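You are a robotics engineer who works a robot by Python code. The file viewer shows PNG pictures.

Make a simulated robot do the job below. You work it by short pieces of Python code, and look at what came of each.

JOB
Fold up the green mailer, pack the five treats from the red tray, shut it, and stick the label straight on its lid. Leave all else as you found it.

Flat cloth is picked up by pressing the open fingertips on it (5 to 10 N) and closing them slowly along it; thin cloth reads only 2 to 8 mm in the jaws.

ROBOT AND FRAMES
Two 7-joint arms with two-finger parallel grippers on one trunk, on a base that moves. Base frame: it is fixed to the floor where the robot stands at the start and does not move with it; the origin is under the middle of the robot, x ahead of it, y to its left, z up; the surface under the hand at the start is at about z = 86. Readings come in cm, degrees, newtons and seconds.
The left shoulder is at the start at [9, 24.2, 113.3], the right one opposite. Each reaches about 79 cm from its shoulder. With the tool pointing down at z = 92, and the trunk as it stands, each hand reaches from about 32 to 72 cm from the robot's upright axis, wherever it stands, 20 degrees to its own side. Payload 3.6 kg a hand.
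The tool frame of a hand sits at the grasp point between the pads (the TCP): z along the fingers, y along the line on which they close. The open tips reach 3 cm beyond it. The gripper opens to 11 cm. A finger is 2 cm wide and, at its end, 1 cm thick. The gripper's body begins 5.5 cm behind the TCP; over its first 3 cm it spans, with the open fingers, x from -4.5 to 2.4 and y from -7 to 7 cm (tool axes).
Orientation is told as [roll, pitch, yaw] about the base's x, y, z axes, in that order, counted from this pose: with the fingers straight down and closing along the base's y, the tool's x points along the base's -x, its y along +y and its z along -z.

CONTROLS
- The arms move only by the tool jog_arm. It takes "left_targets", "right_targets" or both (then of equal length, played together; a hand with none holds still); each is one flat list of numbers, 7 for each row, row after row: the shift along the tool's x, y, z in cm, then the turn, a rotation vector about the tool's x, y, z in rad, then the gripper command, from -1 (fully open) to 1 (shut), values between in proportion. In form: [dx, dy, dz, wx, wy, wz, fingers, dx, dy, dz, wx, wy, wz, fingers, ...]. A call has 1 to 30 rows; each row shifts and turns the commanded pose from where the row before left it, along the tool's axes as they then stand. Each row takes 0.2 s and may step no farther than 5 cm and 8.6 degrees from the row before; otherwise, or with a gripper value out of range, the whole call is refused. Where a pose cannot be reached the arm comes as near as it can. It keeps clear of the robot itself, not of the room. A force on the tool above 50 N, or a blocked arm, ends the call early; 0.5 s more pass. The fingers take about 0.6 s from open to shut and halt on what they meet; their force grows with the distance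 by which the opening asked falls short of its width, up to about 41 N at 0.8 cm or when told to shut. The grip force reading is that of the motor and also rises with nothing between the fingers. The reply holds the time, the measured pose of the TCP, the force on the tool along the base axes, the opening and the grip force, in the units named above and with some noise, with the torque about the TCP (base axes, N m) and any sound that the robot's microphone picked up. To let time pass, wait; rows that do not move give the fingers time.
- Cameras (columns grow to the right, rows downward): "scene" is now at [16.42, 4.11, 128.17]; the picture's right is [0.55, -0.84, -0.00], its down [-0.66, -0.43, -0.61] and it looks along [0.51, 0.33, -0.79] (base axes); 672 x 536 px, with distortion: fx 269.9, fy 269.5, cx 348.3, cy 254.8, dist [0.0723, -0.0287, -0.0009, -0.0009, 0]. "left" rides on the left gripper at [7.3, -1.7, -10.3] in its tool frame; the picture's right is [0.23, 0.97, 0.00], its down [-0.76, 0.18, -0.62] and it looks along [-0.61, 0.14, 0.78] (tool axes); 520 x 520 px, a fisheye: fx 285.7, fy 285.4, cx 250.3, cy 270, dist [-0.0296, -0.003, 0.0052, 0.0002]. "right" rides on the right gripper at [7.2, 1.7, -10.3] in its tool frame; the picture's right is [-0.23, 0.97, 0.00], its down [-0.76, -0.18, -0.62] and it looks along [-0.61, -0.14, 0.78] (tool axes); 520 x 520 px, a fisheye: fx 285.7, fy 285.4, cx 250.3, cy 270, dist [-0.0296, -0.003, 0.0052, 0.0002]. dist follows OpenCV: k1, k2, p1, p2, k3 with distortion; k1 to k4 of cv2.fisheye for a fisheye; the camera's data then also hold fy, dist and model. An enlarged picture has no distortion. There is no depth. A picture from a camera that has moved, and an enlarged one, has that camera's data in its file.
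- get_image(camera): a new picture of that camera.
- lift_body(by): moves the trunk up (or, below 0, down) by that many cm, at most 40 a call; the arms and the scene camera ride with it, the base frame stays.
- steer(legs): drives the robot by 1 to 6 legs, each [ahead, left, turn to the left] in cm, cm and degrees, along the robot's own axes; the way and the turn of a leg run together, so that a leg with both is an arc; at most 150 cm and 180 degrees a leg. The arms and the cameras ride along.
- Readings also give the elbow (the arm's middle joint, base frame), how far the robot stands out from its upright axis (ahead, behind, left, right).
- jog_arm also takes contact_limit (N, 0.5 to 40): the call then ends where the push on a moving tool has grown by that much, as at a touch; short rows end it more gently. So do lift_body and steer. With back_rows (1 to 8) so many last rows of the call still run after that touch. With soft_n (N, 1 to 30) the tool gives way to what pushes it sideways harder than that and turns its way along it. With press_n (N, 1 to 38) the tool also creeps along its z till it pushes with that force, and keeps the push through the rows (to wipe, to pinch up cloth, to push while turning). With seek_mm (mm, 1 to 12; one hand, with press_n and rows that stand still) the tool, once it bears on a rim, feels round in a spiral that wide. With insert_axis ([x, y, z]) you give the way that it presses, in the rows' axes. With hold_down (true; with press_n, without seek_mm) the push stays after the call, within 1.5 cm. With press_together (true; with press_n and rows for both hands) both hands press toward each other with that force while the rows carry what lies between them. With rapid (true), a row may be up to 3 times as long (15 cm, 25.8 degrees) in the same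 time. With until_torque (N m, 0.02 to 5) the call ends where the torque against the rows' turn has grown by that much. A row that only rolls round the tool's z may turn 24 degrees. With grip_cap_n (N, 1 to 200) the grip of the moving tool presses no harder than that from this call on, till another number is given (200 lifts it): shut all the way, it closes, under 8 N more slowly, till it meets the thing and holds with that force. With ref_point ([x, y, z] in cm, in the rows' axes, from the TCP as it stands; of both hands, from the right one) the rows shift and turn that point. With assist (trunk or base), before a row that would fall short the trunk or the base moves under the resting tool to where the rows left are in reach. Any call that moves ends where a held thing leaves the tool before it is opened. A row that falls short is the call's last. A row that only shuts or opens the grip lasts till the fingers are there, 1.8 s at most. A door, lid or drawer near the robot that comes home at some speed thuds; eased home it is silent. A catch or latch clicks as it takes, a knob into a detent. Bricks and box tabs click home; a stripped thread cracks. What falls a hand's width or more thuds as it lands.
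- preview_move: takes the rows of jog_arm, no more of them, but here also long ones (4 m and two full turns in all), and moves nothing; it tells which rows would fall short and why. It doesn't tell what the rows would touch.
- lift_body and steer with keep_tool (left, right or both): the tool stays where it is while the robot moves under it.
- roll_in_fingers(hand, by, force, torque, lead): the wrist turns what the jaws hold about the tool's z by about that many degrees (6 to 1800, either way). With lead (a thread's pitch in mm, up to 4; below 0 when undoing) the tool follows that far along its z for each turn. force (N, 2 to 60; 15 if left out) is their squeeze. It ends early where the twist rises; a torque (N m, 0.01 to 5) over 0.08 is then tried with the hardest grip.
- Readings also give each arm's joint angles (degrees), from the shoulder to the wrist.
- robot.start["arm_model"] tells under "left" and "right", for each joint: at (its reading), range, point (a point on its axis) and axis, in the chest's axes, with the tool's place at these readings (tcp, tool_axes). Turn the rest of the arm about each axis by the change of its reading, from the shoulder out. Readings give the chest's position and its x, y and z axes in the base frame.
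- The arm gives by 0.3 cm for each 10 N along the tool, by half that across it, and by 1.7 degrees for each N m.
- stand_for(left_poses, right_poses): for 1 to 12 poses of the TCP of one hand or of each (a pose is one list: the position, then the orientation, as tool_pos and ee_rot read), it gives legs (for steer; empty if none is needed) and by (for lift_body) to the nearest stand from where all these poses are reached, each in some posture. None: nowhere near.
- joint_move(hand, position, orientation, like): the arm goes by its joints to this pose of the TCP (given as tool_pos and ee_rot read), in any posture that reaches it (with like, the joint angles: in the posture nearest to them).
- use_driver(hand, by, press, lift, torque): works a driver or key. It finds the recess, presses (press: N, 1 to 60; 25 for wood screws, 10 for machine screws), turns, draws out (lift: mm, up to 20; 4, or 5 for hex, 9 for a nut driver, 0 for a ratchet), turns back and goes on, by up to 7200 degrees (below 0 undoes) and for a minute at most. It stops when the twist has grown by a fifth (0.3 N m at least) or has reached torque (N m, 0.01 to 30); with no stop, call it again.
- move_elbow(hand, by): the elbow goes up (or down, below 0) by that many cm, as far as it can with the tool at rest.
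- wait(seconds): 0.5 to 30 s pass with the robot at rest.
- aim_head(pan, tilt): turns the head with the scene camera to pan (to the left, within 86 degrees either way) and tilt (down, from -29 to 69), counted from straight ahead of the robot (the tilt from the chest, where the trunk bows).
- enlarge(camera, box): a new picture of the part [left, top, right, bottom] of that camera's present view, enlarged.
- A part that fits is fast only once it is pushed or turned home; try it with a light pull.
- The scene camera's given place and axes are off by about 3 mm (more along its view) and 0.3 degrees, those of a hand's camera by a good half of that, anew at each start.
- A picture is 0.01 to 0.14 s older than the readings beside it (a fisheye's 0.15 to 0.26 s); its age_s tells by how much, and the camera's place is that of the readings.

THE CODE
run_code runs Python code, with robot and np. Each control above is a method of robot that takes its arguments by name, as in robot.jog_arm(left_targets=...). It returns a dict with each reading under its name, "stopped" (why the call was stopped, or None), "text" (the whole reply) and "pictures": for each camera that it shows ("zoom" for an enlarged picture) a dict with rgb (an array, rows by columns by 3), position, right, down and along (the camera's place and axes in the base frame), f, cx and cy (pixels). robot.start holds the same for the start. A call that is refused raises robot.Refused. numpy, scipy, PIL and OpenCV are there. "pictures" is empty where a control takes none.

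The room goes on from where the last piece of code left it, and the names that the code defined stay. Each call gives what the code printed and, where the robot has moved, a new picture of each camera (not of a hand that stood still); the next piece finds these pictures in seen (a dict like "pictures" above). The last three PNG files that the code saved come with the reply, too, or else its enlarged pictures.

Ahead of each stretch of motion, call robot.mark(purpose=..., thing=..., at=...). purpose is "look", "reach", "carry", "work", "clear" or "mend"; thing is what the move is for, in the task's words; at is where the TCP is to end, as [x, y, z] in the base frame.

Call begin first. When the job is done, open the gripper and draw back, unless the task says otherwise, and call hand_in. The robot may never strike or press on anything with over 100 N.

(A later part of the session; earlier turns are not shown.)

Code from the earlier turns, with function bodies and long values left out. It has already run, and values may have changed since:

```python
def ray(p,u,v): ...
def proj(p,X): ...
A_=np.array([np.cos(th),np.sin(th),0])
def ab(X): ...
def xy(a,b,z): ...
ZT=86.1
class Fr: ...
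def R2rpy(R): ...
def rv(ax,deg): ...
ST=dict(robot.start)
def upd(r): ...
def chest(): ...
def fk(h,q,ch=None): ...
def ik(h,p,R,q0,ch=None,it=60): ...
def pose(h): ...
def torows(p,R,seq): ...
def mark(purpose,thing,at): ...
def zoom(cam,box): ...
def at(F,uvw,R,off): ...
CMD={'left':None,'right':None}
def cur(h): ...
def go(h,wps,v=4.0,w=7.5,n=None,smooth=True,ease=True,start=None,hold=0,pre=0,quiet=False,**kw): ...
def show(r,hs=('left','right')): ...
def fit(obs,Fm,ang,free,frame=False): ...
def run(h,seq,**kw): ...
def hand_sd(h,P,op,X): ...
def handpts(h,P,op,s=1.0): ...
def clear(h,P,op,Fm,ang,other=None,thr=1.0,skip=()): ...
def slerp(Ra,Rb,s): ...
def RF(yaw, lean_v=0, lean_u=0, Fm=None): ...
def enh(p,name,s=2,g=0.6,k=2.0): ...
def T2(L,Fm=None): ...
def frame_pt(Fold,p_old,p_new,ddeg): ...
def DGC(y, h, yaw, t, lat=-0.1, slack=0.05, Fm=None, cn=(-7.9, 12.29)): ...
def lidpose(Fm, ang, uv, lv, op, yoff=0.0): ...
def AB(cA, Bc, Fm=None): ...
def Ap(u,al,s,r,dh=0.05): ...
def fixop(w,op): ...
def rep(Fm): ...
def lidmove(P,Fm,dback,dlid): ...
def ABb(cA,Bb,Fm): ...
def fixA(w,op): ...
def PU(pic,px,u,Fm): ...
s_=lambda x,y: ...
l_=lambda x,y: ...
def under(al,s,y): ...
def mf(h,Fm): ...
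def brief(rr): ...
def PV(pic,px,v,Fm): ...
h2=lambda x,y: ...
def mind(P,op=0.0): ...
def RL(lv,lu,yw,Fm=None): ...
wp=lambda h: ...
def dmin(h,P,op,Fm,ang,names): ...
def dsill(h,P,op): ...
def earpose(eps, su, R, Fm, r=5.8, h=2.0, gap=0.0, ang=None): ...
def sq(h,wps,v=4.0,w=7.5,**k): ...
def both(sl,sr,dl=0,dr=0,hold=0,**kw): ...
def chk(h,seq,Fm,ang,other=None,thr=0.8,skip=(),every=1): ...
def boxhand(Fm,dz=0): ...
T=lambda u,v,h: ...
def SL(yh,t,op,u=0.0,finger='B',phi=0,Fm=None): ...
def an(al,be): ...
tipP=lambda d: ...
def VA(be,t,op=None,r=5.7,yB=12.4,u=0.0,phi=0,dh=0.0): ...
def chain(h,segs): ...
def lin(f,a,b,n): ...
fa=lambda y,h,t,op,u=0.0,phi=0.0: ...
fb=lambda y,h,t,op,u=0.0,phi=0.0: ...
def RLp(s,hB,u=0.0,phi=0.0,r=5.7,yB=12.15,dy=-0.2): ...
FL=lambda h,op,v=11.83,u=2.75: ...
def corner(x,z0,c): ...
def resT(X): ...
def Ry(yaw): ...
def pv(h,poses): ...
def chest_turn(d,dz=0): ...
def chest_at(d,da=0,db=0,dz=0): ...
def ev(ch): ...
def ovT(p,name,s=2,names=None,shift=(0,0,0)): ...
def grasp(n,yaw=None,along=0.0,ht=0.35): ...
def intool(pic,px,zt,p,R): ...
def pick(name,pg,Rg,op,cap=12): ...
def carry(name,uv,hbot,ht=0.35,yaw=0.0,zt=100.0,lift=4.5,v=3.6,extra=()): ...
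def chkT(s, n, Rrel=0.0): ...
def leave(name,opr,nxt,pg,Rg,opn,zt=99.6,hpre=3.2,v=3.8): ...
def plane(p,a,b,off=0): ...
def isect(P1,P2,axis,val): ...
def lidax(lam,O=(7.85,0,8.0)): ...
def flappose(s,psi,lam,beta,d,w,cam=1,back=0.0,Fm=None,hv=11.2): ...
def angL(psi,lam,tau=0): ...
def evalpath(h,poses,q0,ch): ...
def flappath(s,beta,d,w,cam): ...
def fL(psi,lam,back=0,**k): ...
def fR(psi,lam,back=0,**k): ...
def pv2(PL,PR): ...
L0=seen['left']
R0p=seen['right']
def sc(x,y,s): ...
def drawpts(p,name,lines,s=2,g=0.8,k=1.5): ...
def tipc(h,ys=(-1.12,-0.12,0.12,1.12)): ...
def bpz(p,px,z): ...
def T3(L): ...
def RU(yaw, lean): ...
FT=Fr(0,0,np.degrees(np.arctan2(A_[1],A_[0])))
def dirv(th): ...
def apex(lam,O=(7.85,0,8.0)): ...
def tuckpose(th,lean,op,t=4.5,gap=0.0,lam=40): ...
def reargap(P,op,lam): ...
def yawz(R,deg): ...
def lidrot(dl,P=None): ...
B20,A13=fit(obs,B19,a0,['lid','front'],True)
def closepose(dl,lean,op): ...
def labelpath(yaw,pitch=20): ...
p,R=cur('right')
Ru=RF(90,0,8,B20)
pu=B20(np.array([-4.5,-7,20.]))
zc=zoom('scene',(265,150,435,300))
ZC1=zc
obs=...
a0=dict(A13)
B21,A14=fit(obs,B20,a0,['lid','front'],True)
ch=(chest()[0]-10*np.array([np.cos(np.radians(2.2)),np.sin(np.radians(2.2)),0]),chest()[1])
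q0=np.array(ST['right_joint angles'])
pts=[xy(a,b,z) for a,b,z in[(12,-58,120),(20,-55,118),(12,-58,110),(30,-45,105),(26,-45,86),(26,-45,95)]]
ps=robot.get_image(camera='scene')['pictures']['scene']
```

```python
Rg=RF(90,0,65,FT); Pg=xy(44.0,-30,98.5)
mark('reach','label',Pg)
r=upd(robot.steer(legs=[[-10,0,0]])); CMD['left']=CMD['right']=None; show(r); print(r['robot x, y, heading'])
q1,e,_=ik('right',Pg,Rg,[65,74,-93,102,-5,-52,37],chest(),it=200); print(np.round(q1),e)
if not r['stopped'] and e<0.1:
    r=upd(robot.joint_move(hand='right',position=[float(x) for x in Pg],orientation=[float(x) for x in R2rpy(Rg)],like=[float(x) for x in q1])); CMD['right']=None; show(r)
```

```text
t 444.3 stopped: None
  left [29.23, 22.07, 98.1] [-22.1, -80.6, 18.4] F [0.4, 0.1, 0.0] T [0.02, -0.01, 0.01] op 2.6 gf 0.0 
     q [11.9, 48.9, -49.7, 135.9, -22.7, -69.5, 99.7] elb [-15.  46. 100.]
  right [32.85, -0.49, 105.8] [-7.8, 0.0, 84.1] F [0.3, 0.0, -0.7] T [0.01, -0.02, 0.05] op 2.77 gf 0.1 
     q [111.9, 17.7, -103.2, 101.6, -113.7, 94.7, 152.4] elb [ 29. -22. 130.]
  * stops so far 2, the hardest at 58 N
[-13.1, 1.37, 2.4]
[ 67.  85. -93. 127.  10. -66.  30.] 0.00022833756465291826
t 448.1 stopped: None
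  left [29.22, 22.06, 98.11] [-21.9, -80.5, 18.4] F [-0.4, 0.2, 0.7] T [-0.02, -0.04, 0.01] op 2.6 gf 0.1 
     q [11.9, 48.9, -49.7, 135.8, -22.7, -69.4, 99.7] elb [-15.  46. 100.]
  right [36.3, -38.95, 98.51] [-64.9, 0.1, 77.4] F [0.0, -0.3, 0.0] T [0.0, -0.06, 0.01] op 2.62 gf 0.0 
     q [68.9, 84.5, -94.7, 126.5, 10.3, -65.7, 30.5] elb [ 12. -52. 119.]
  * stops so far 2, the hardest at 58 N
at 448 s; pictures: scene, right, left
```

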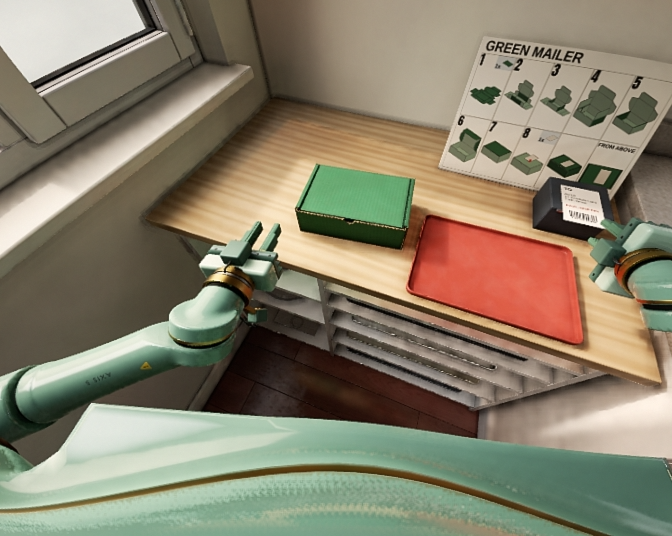

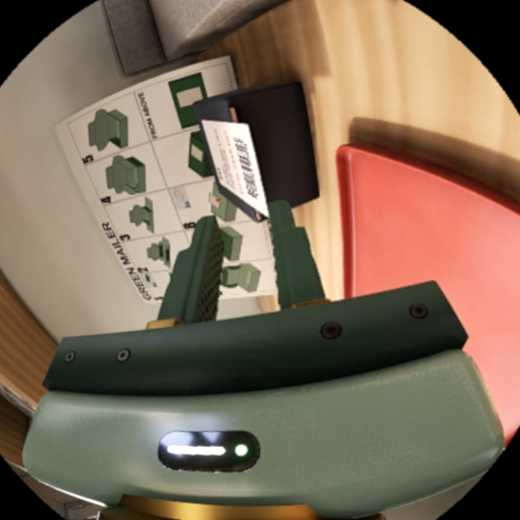

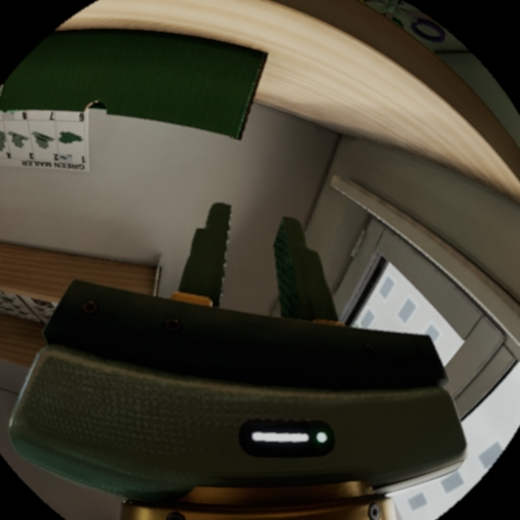

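```python
zs2=zoom('scene',(520,160,632,250)); zr2=zoom('right',(175,70,335,230)); zbox=zoom('scene',(280,150,430,270))
enh(zs2,'a.png',2,0.8,1.2); enh(zr2,'b.png',2,0.7,1.2); enh(zbox,'c.png',2,0.8,1.5)
```

```text
at 448 s; pictures: a.png, b.png, c.png
```

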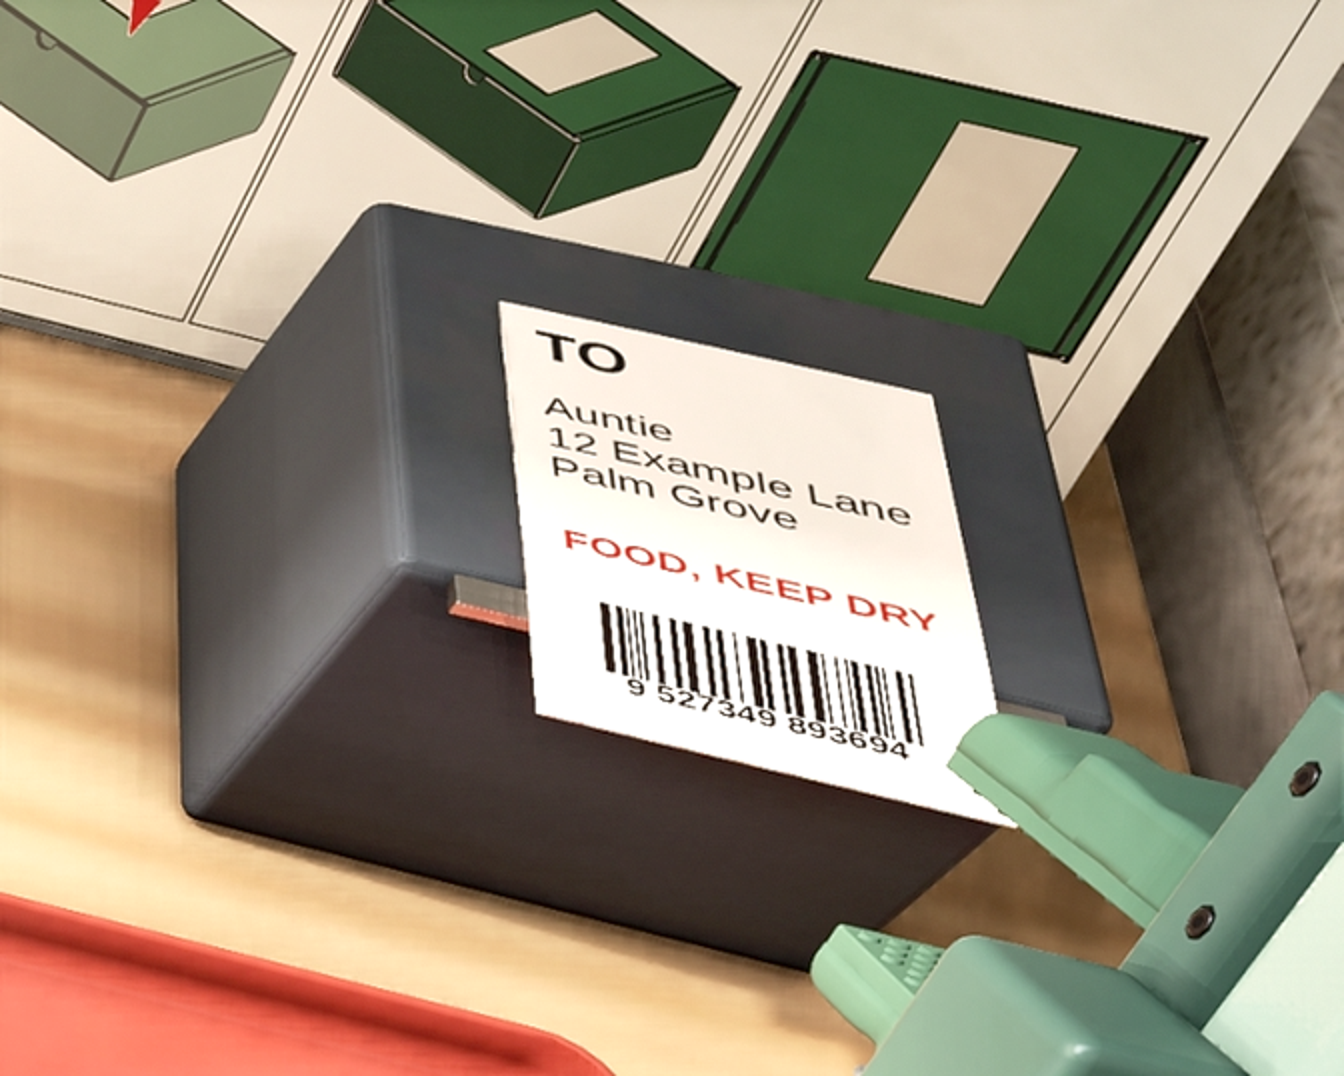

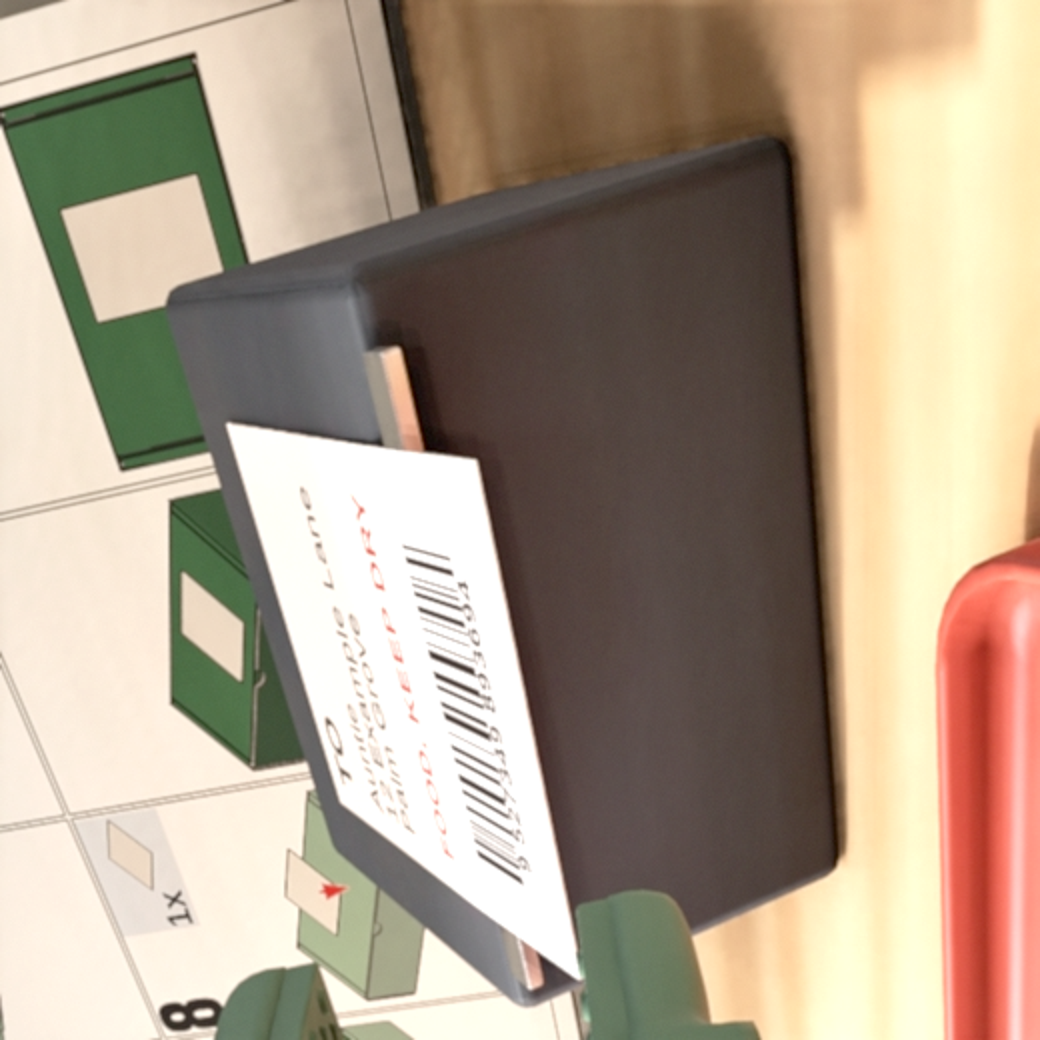

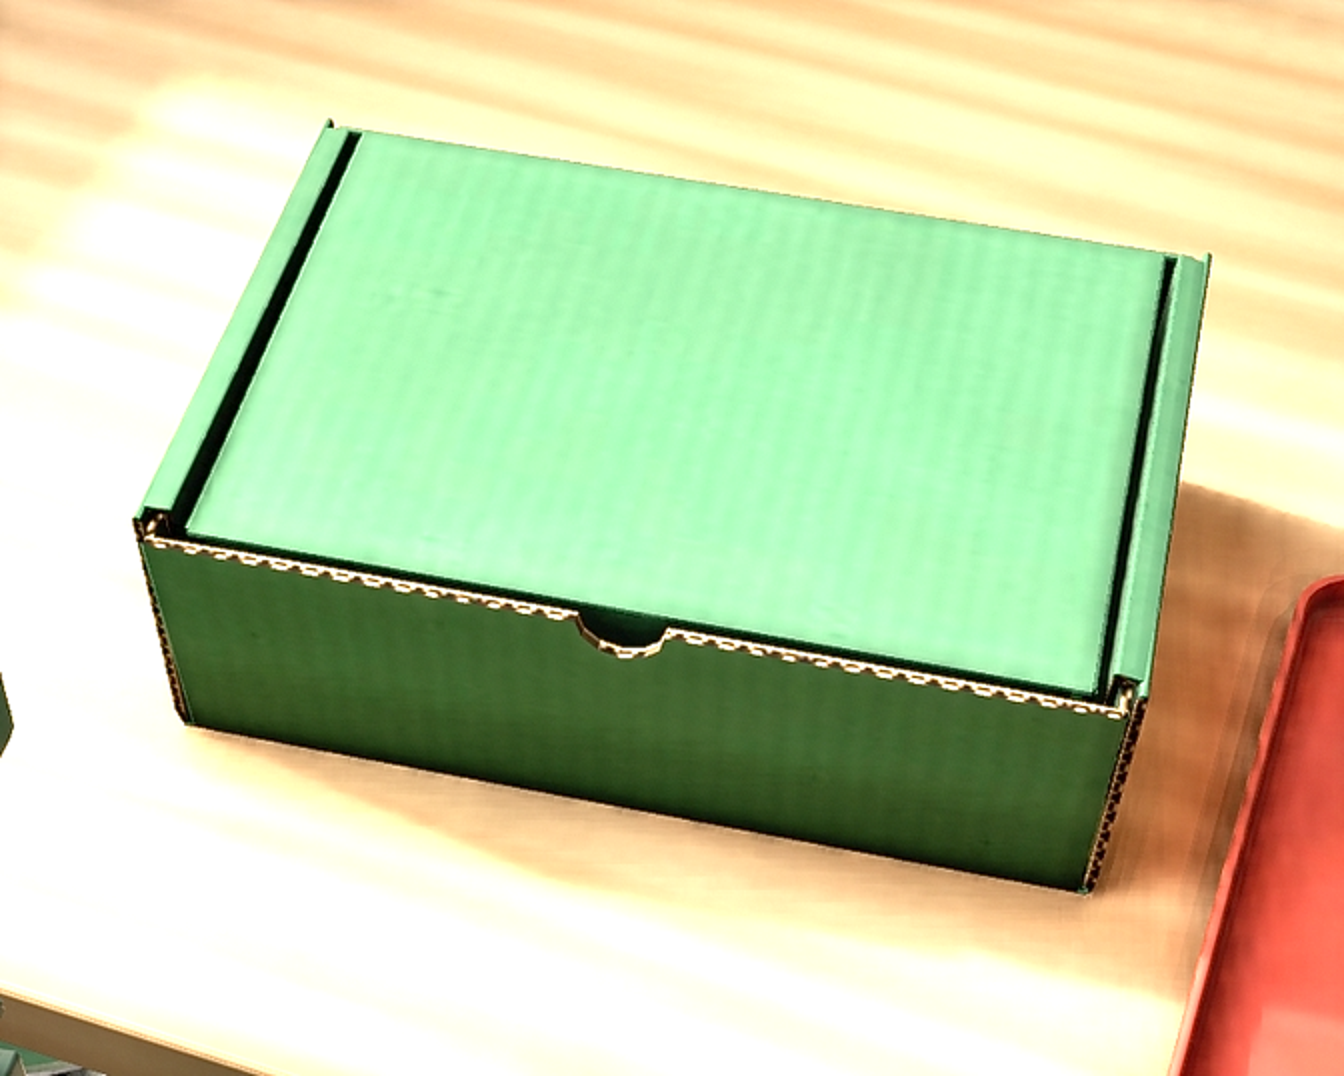

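```python
LP={}
for nm,qs,qr in[('far left',(498,301),(341,803)),('far right',(933,394),(227,423)),('near left',(536,713),(580,981)),('near right',(1019,828),(478,459)),('bar left top',(449,598),(526,988)),('bar left low',(449,613),(542,986)),('foot left',(188,815),(836,868))]:
    X=T3([(zs2,*h2(*qs)),(zr2,*h2(*qr))]); LP[nm]=X
    d=ray(zs2,*h2(*qs)); D=X-np.array(zs2['position']); print(nm,np.round(ab(X),2),'res %.2f'%np.linalg.norm(D-d*(D@d)))
for z in(93.0,93.2,93.4):
    X=[bpz(zr2,h2(*q),z) for q in[(341,803),(227,423),(478,459),(580,981)]]; print(z,[np.round(ab(x)[:2],2) for x in X],np.round([np.linalg.norm(X[i]-X[(i+1)%4]) for i in range(4)],2))
p,R=pose('right'); print(np.round(proj(zs2,np.array([p+R@np.array([x,y,3]) for x,y in[(-1,-1.31),(1,-1.31),(-1,1.31),(1,1.31)]]))*2))
print(np.round(proj(zr2,np.array([p+R@np.array([x,y,3]) for x,y in[(-1,-1.31),(1,-1.31),(-1,1.31),(1,1.31)]]))*2))
obs=[(zbox,'front',(-15.6,11.95),h2(146,537)),(zbox,'front',(-15.6,-11.95),h2(1128,713)),(zbox,'front',(-7.9,-11.95),h2(1088,892)),(zbox,'front',(-7.9,11.95),h2(187,723)),
     (zbox,'lid',(31,11.2),h2(186,529)),(zbox,'lid',(31,-11.05),h2(1095,692)),(zbox,'lid',(15.7,11.2),h2(364,132)),(zbox,'lid',(15.7,-11.05),h2(1167,255))]
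B22,A15=fit(obs,B21,A14,['lid','front'],True)
for (qa,qb) in zip([(249,679),(1050,834),(1112,415),(408,297)],[(186,529),(1095,692),(1167,255),(364,132)]): print(T2([(ZC1,*h2(*qa)),(zbox,*h2(*qb))],B21))
```

```text
far left [ 64.12 -26.37  93.48] res 0.23
far right [ 64.22 -34.08  93.41] res 0.26
near left [ 52.69 -26.25  93.38] res 0.18
near right [ 52.85 -34.01  93.21] res 0.18
bar left top [ 55.3  -25.04  93.35] res 0.22
bar left low [ 55.07 -25.1   93.16] res 0.17
foot left [ 56.13 -24.29  85.99] res 0.11
93.0 [array([ 66.86, -25.52]), array([ 66.73, -33.97]), array([ 53.77, -33.94]), array([ 54.05, -25.57])] [ 8.44 12.95  8.38 12.81]
93.2 [array([ 66.07, -25.81]), array([ 65.94, -34.05]), array([ 53.3 , -34.02]), array([ 53.57, -25.85])] [ 8.24 12.64  8.18 12.5 ]
93.4 [array([ 65.28, -26.09]), array([ 65.15, -34.13]), array([ 52.82, -34.1 ]), array([ 53.08, -26.13])] [ 8.04 12.33  7.97 12.2 ]
[[ 976.  776.]
 [1124.  810.]
 [ 875.  926.]
 [1018.  960.]]
[[ 391. 1108.]
 [ 341.  954.]
 [ 615. 1063.]
 [ 583.  902.]]
fit {'lid': np.float64(91.8), 'front': np.float64(86.8)} [47.68  6.39 86.1 ] -6.07 res [0.03 0.03 0.23 0.25 0.07 0.09 0.07 0.08]
[-7.5  11.25  7.45]
[ -7.29 -11.11   7.11]
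[  7.45 -11.09   8.18]
[ 7.79 11.3   7.97]
at 448 s; pictures: none, as the robot has not moved
```

```python
FLb=Fr(0,0,FT.deg-0.5)
Rg=RF(90,0,74,FLb); p,R=cur('right')
def tipat(a,b,z,R): return xy(a,b,z)-R[:,2]*3
wR=[(tipat(50.6,-30.12,93.7,Rg),Rg,2.6),(tipat(52.4,-30.13,93.3,Rg),Rg,2.6),(tipat(54.7,-30.15,93.25,Rg),Rg,2.6)]
sR=sq('right',wR,v=1.6,w=5); print(len(sR),[round(handpts('right',s[:2],2.6)[:,2].min(),1) for s in sR])
t=robot.preview_move(right_targets=torows(p,R,sR))['text']; print(t)
mark('reach','label',sR[-1][0]); r=run('right',sR+[sR[-1]])
zs2=zoom('scene',(520,160,632,250)); zr2=zoom('right',(150,20,390,260))
enh(zs2,'a.png',2,0.8,1.2); enh(zr2,'b.png',2,0.7,1.2)
```

```text
9 [np.float64(93.9), np.float64(92.7), np.float64(91.3), np.float64(90.1), np.float64(89.3), np.float64(89.0), np.float64(88.9), np.float64(88.9), np.float64(88.9)]
every row is in reach
t 450.1 stopped: None
  right [43.99, -40.79, 94.08] [-74.2, 0.1, 76.8] F [-0.8, -0.9, 0.1] T [0.01, -0.01, 0.01] op 2.62 gf 0.1 
     q [58.7, 70.8, -88.0, 103.6, -8.6, -60.0, 41.2] elb [ 17. -48. 114.]
  * stops so far 2, the hardest at 58 N
   miss [ 0.06 -0.01  0.  ]
at 450 s; pictures: scene, right, a.png, b.png
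```

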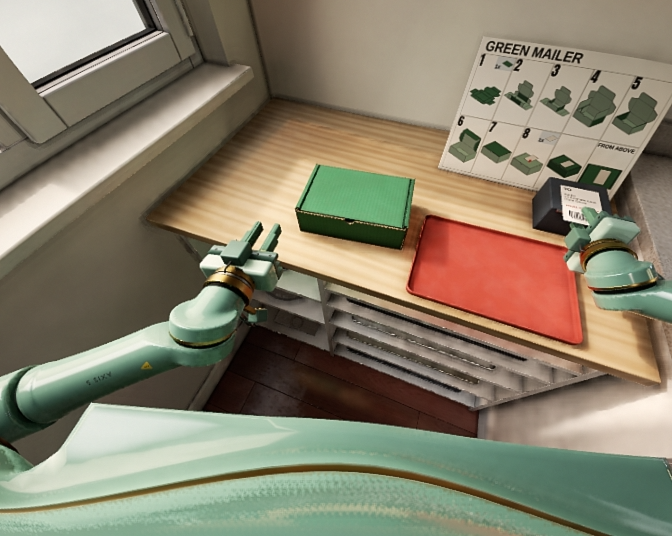

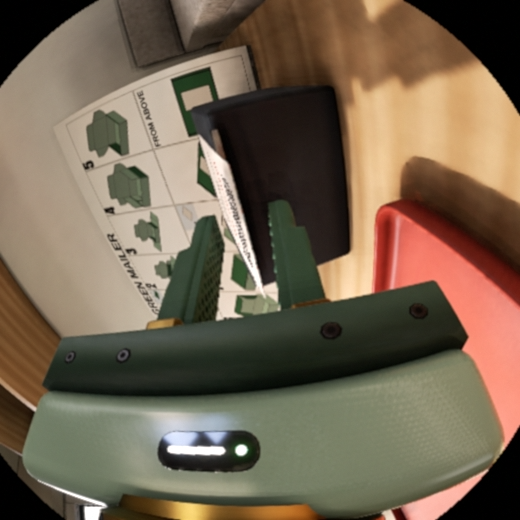

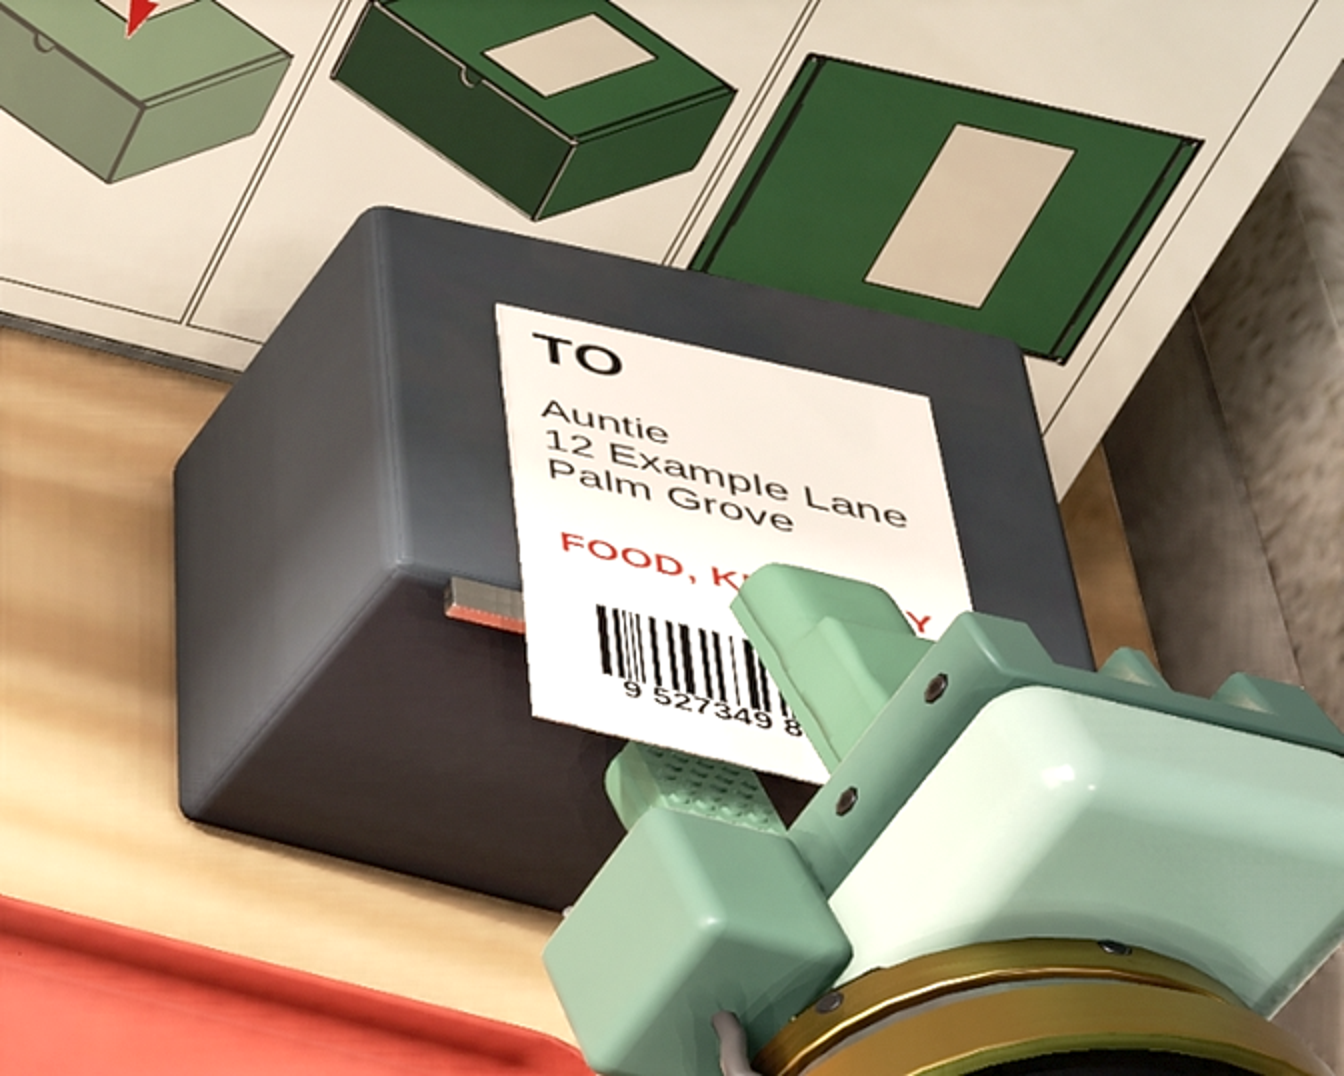

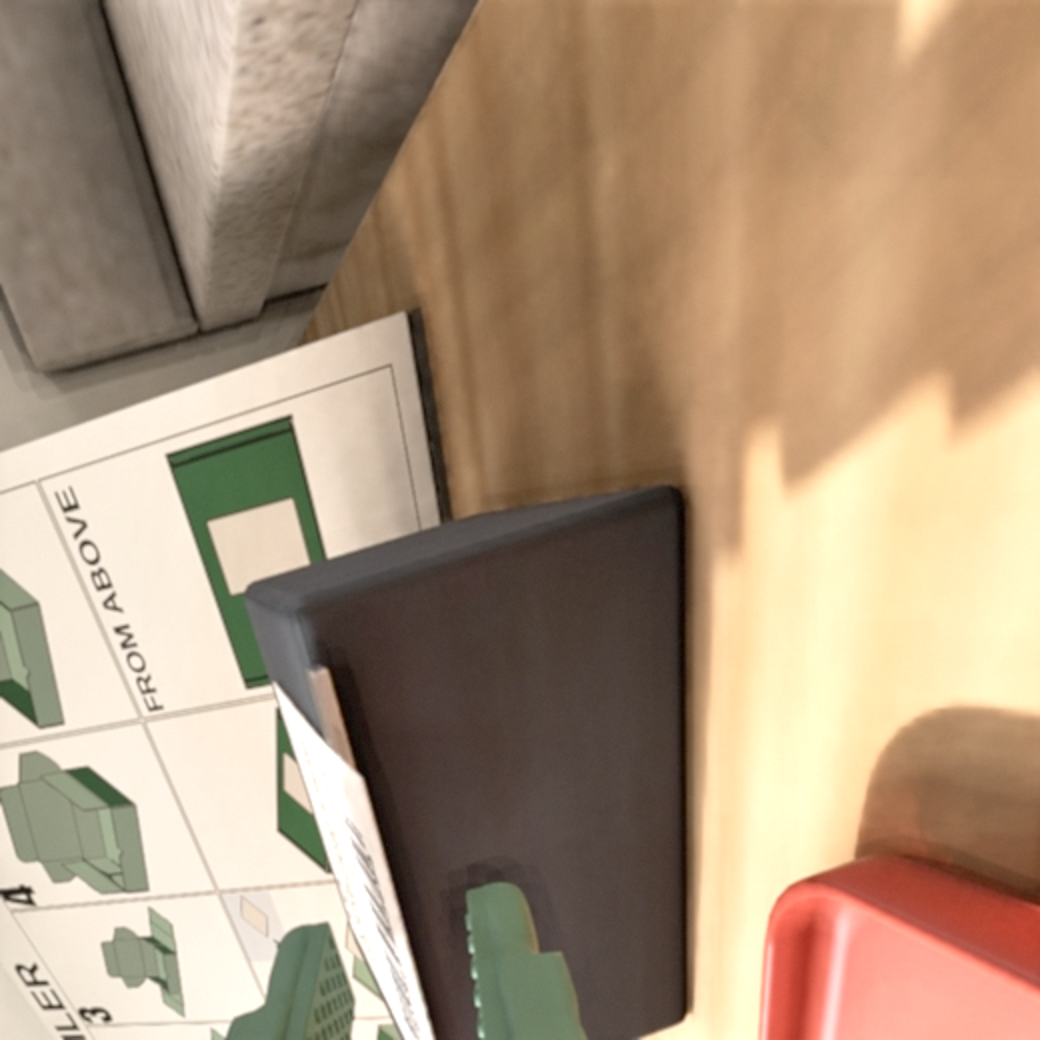

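```python
p,R=pose('right')
for nm,q,X0 in[('near right',(361,775),LP['near right']),('far right',(274,683),LP['far right'])]:
    d=ray(zr2,*h2(*q)); o=np.array(zr2['position']); t=((X0-o)@A_)/(d@A_); print(nm,np.round(ab(o+t*d),2))
print('tips',np.round(ab(p+3*R[:,2]),2))
p,R=cur('right')
mark('reach','label',p)
r=run('right',[(p,R,0.0)]*1,grip_cap_n=15)
r=run('right',[(p,R,0.0)]*2)
zs2=zoom('scene',(520,160,632,250)); zr2=zoom('right',(150,90,330,290))
enh(zs2,'a.png',2,0.8,1.2); enh(zr2,'b.png',2,0.7,1.2)
```

```text
near right [ 52.85 -34.29  93.67]
far right [ 64.22 -34.32  93.8 ]
tips [ 54.77 -30.15  93.26]
t 451.9 stopped: None
  right [44.04, -40.76, 94.57] [-75.3, 0.2, 76.6] F [0.8, -0.9, 11.2] T [-0.08, -0.52, 0.11] op 0.04 gf 13.0 
     q [58.6, 70.8, -87.7, 103.7, -9.5, -60.5, 41.8] elb [ 17. -48. 114.]
  * left_mean force [0.04, 0.05, 0.1]
  * right_mean force [0.22, -0.3, 2.82]
  * stops so far 2, the hardest at 58 N
   miss [0.11 0.02 0.49]
t 452.3 stopped: None
  right [44.04, -40.77, 94.57] [-75.4, 0.1, 76.7] F [1.4, -0.5, 11.9] T [-0.1, -0.45, 0.01] op 0.03 gf 12.7 
     q [58.5, 70.8, -87.6, 103.6, -9.7, -60.6, 42.0] elb [ 17. -48. 114.]
  * left_mean force [-0.47, -0.07, 0.04]
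  * right_mean force [0.78, -0.52, 11.35]
  * stops so far 2, the hardest at 58 N
   miss [0.11 0.01 0.49]
at 452 s; pictures: scene, right, a.png, b.png
```

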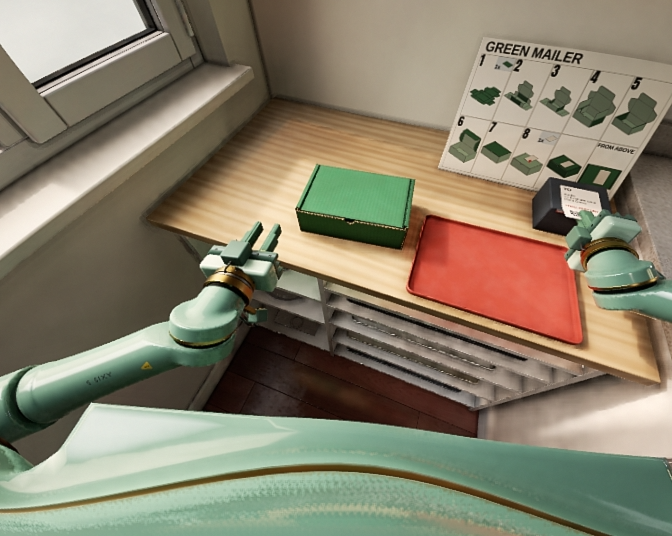

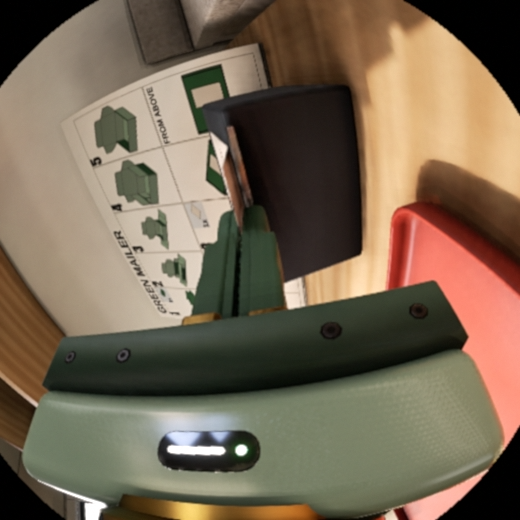

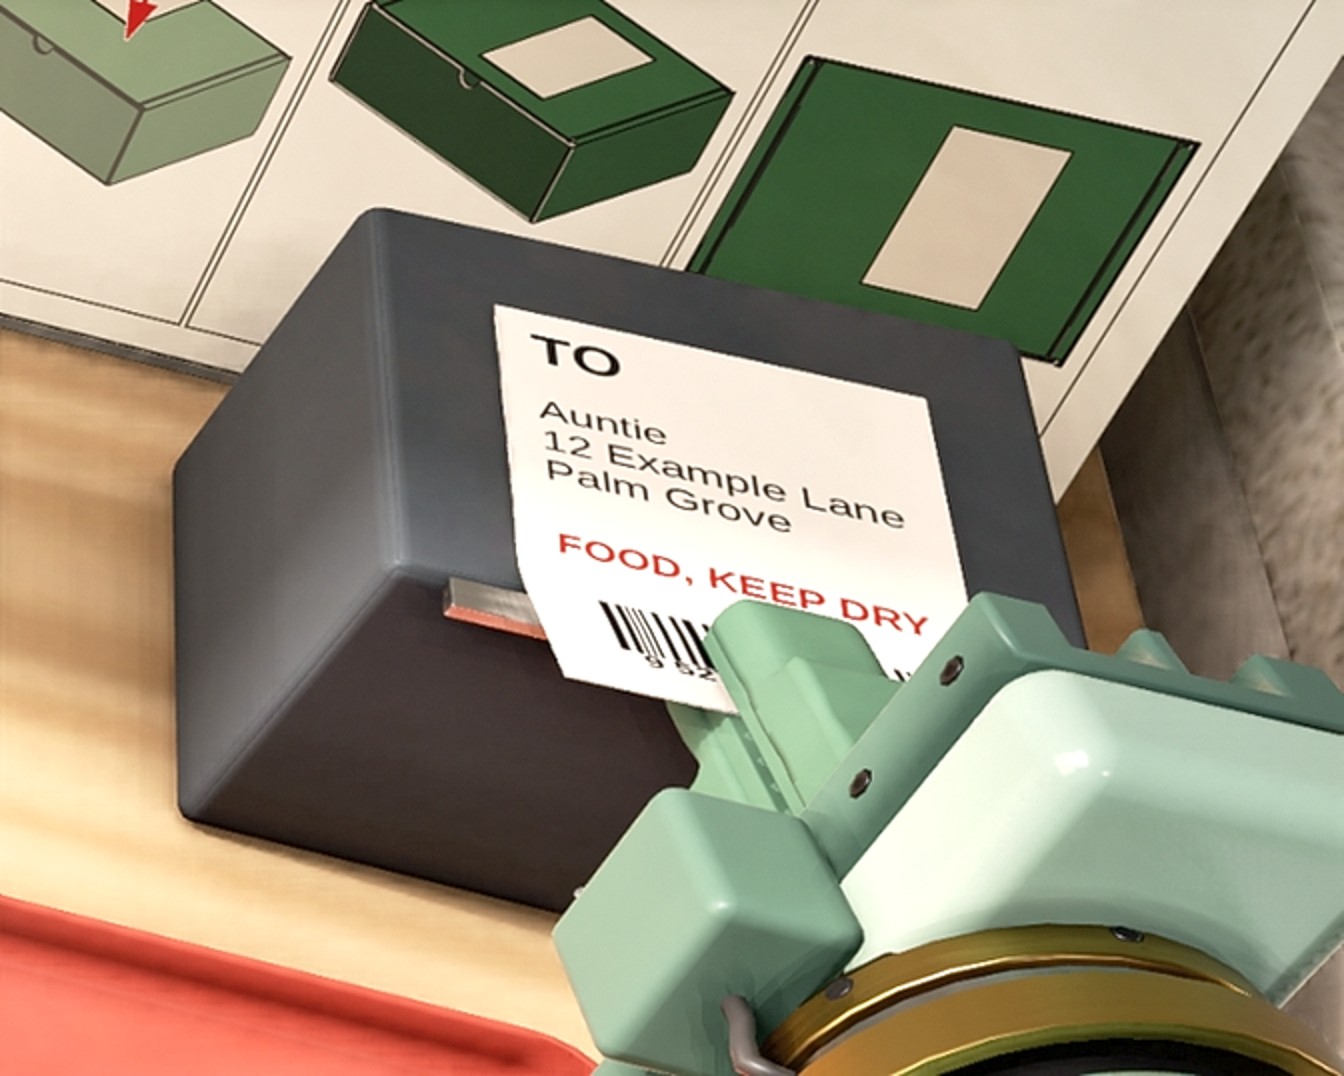

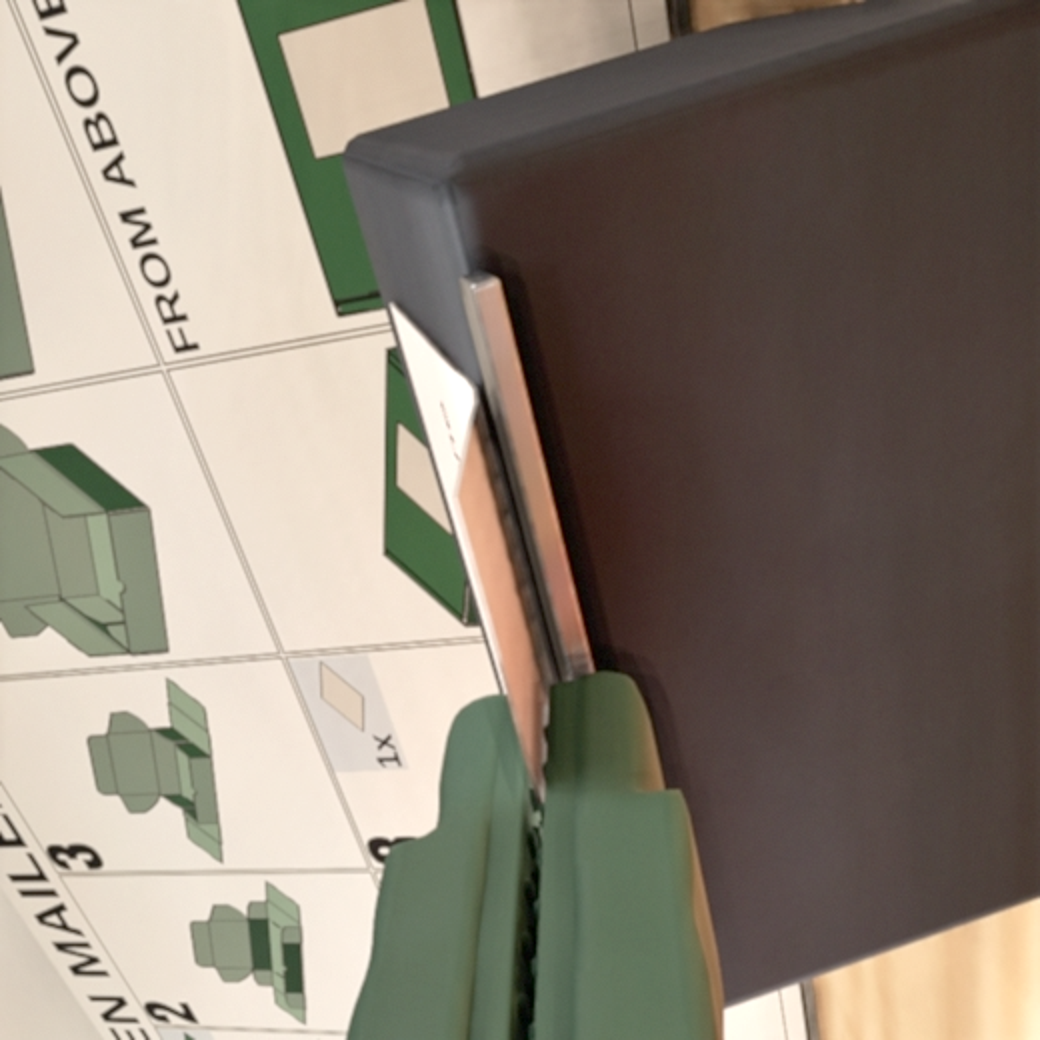

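```python
p,R=cur('right'); A3=np.array(A_,float)
sR=[(p+[0,0,z]+A3*a,R) for z,a in[(0.5,0),(1.2,0.0),(2.0,0.1),(2.8,0.25),(3.5,0.4)]]
mark('carry','label',sR[-1][0]); r=run('right',sR+[sR[-1]]*2)
zs2=zoom('scene',(520,160,632,250)); zr2=zoom('right',(150,90,370,290))
enh(zs2,'a.png',2,0.8,1.2); enh(zr2,'b.png',2,0.7,1.2)
```

```text
t 453.8 stopped: None
  right [44.29, -40.89, 97.54] [-74.0, 0.1, 76.7] F [0.0, -0.8, 0.3] T [-0.01, 0.0, 0.02] op 0.03 gf 10.9 
     q [61.8, 73.6, -86.1, 107.5, -2.7, -59.3, 35.1] elb [ 16. -49. 116.]
  * left_mean force [-0.04, -0.2, -0.17]
  * right_mean force [0.22, -0.23, 0.29]
  * stops so far 2, the hardest at 58 N
   miss [-0.03 -0.02 -0.04]
at 454 s; pictures: scene, right, a.png, b.png
```

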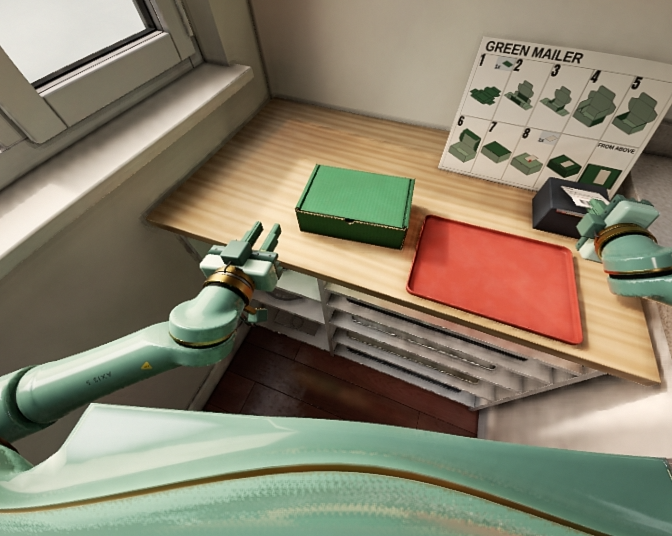

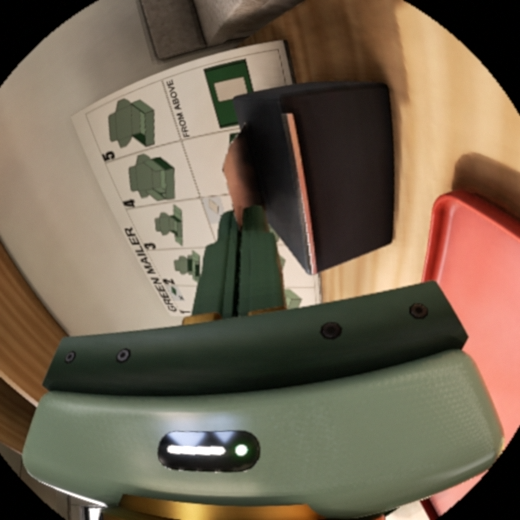

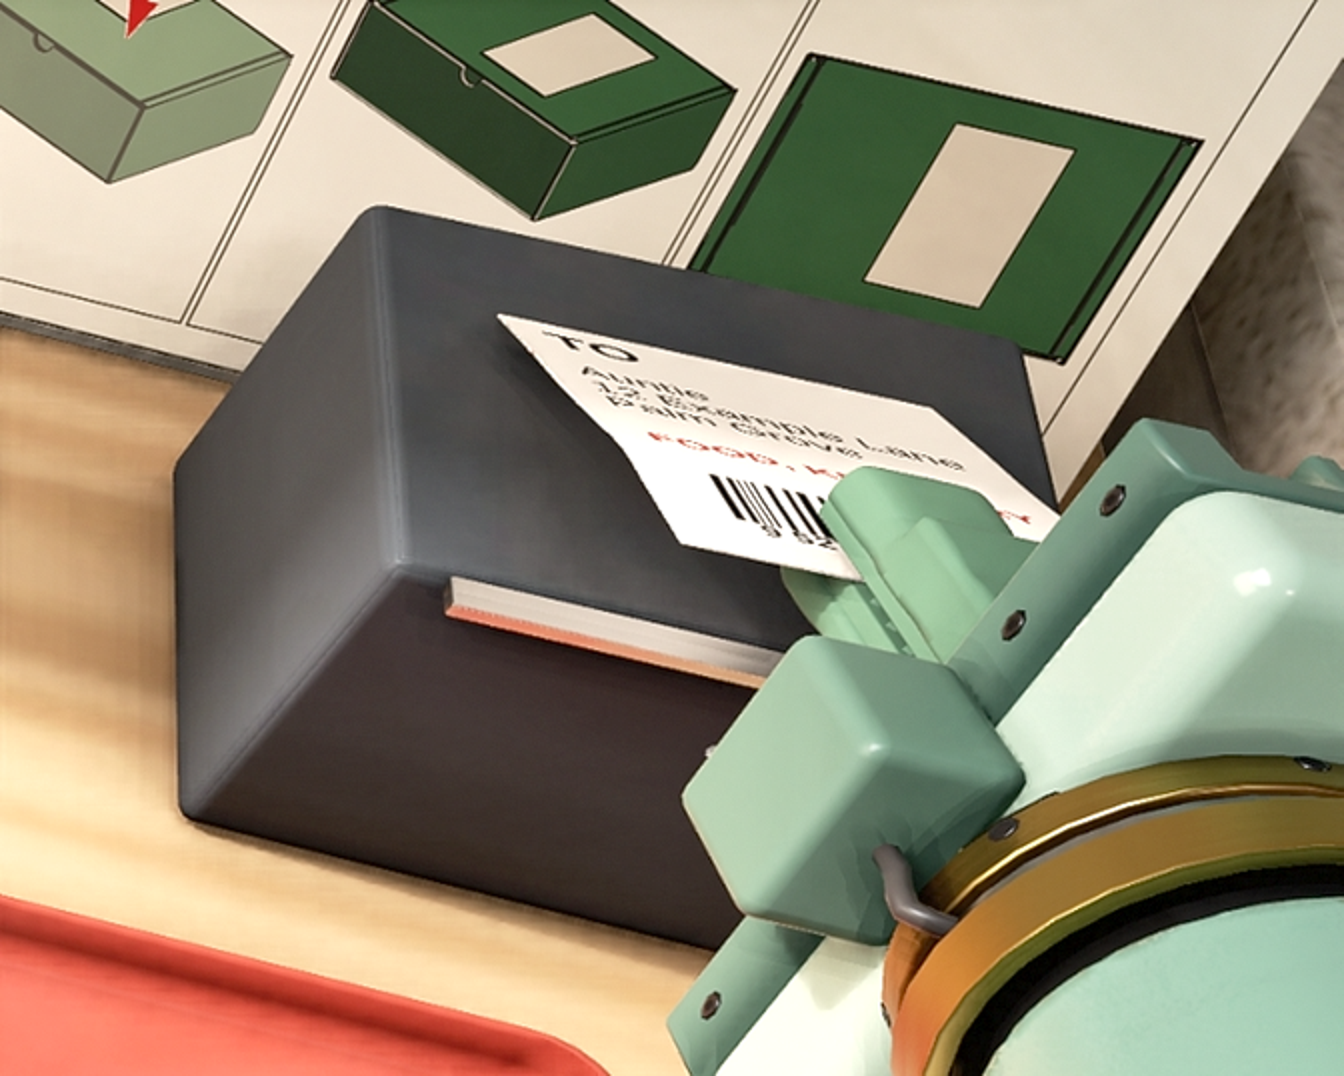

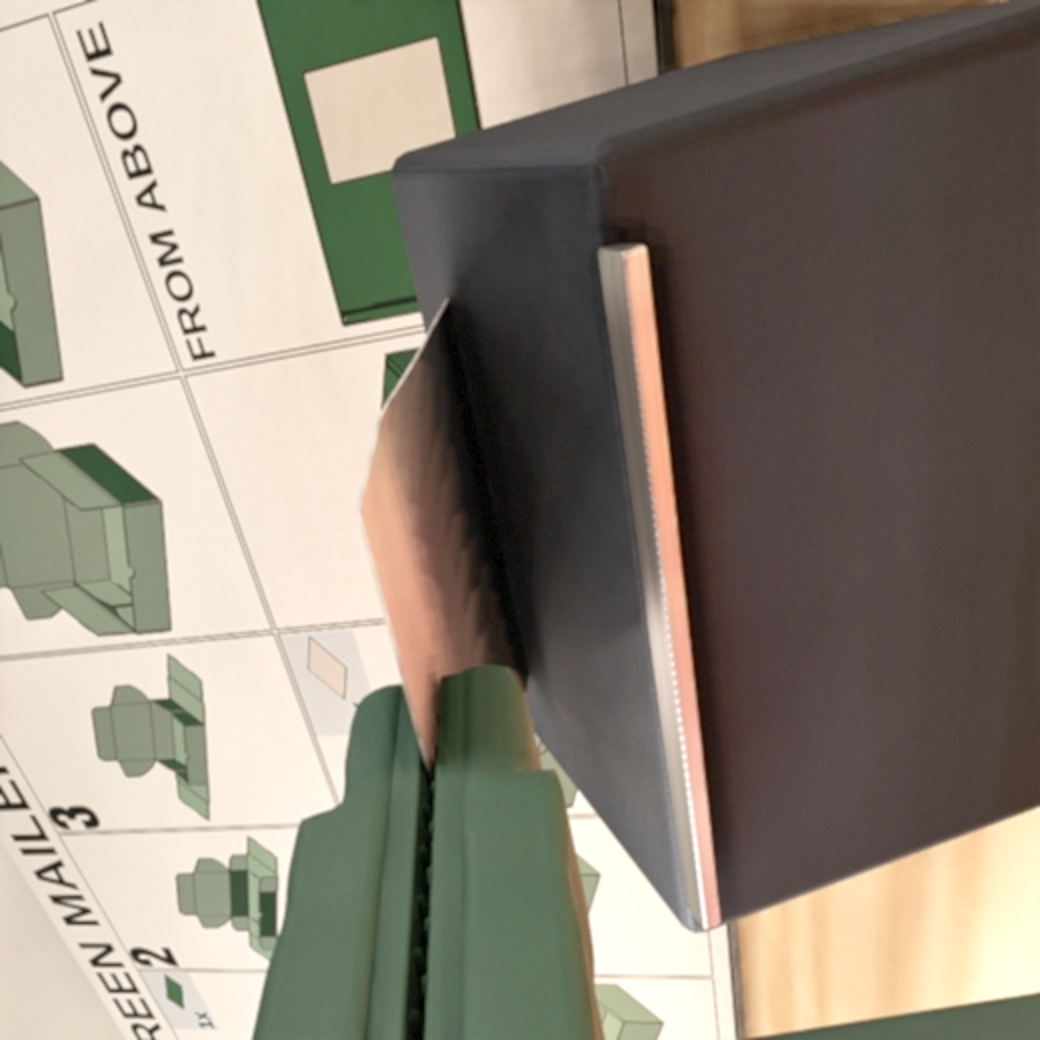

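```python
BL=Fr(47.55,6.25,-6.03)   # box frame with the scene camera's bias taken off
def labpose(u,h,pitch,v=0.08,F=None,dyaw=0):
    F=F or BL; R=F.R@rv([0,0,1],dyaw)@F.R.T@RF(90,0,90-pitch,F); return at(F,[u,v,h],R,(0,0,3)),R
aC=dict(A15); aC.update(lid=91.5,flapL=90,flapR=90,tuck=90)
PF=labpose(-3.6,9.6,14); PH=labpose(-3.4,13.0,16)
print(clear('right',PF,0.05,BL,aC,thr=1.5))
for yaw,lv,lu in[(0,-25,20),(-30,-28,18),(-50,-28,18),(-70,-30,15),(-90,-30,15),(-30,-35,10)]:
    Rl=RF(yaw,lv,lu,BL); Pp=(at(BL,[3.8,0,8.3],Rl,(0,0,3)),Rl); Ph=(Pp[0]-Rl[:,2]*7,Rl); Pn=(at(BL,[-3.8,0,8.0],Rl,(0,0,3)),Rl)
    dm=min(v.min() for v in hand_sd('left',Pp,0,handpts('right',PF,0.05)).values())
    em,mm,el,qs=evalpath('left',[(BL(np.array([-10,14,19.])),slerp(cur('left')[1],Rl,0.5)),Ph,Pp,Pn],ST['left_joint angles'],chest())
    print(yaw,lv,lu,'hands %.1f'%dm,'err %.1f margin %.0f'%(em,mm),'elb b<=%.0f'%el[:,1].max(),np.round(el[el[:,1].argmax()]),np.round(qs[2]))
```

```text
['sA/front 1.2', 'fA/lid 1.0', 'sA/lid 1.2', 'sA/tuck 1.3']
0 -25 20 hands 0.3 err 0.0 margin 7 elb b<=49 [ -3.  49. 108.] [ 70.  10. -54.  59.  90. -84.  47.]
-30 -28 18 hands 4.0 err 0.0 margin 7 elb b<=51 [ -4.  51. 111.] [ 76.  13. -66.  55. 102. -77.  13.]
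-50 -28 18 hands 2.7 err 0.0 margin 8 elb b<=52 [ -5.  52. 113.] [ 79.  14. -73.  55. 107. -73.  -8.]
-70 -30 15 hands 3.2 err 0.0 margin 8 elb b<=53 [ -5.  53. 115.] [ 83.  13. -81.  50. 119. -71. -33.]
-90 -30 15 hands 3.1 err 0.0 margin 8 elb b<=53 [ -5.  53. 116.] [ 87.  13. -90.  50. 126. -67. -56.]
-30 -35 10 hands 4.9 err 0.0 margin 7 elb b<=51 [ -4.  51. 112.] [ 79.   7. -66.  37. 119. -84.   3.]
at 454 s; pictures: none, as the robot has not moved
```

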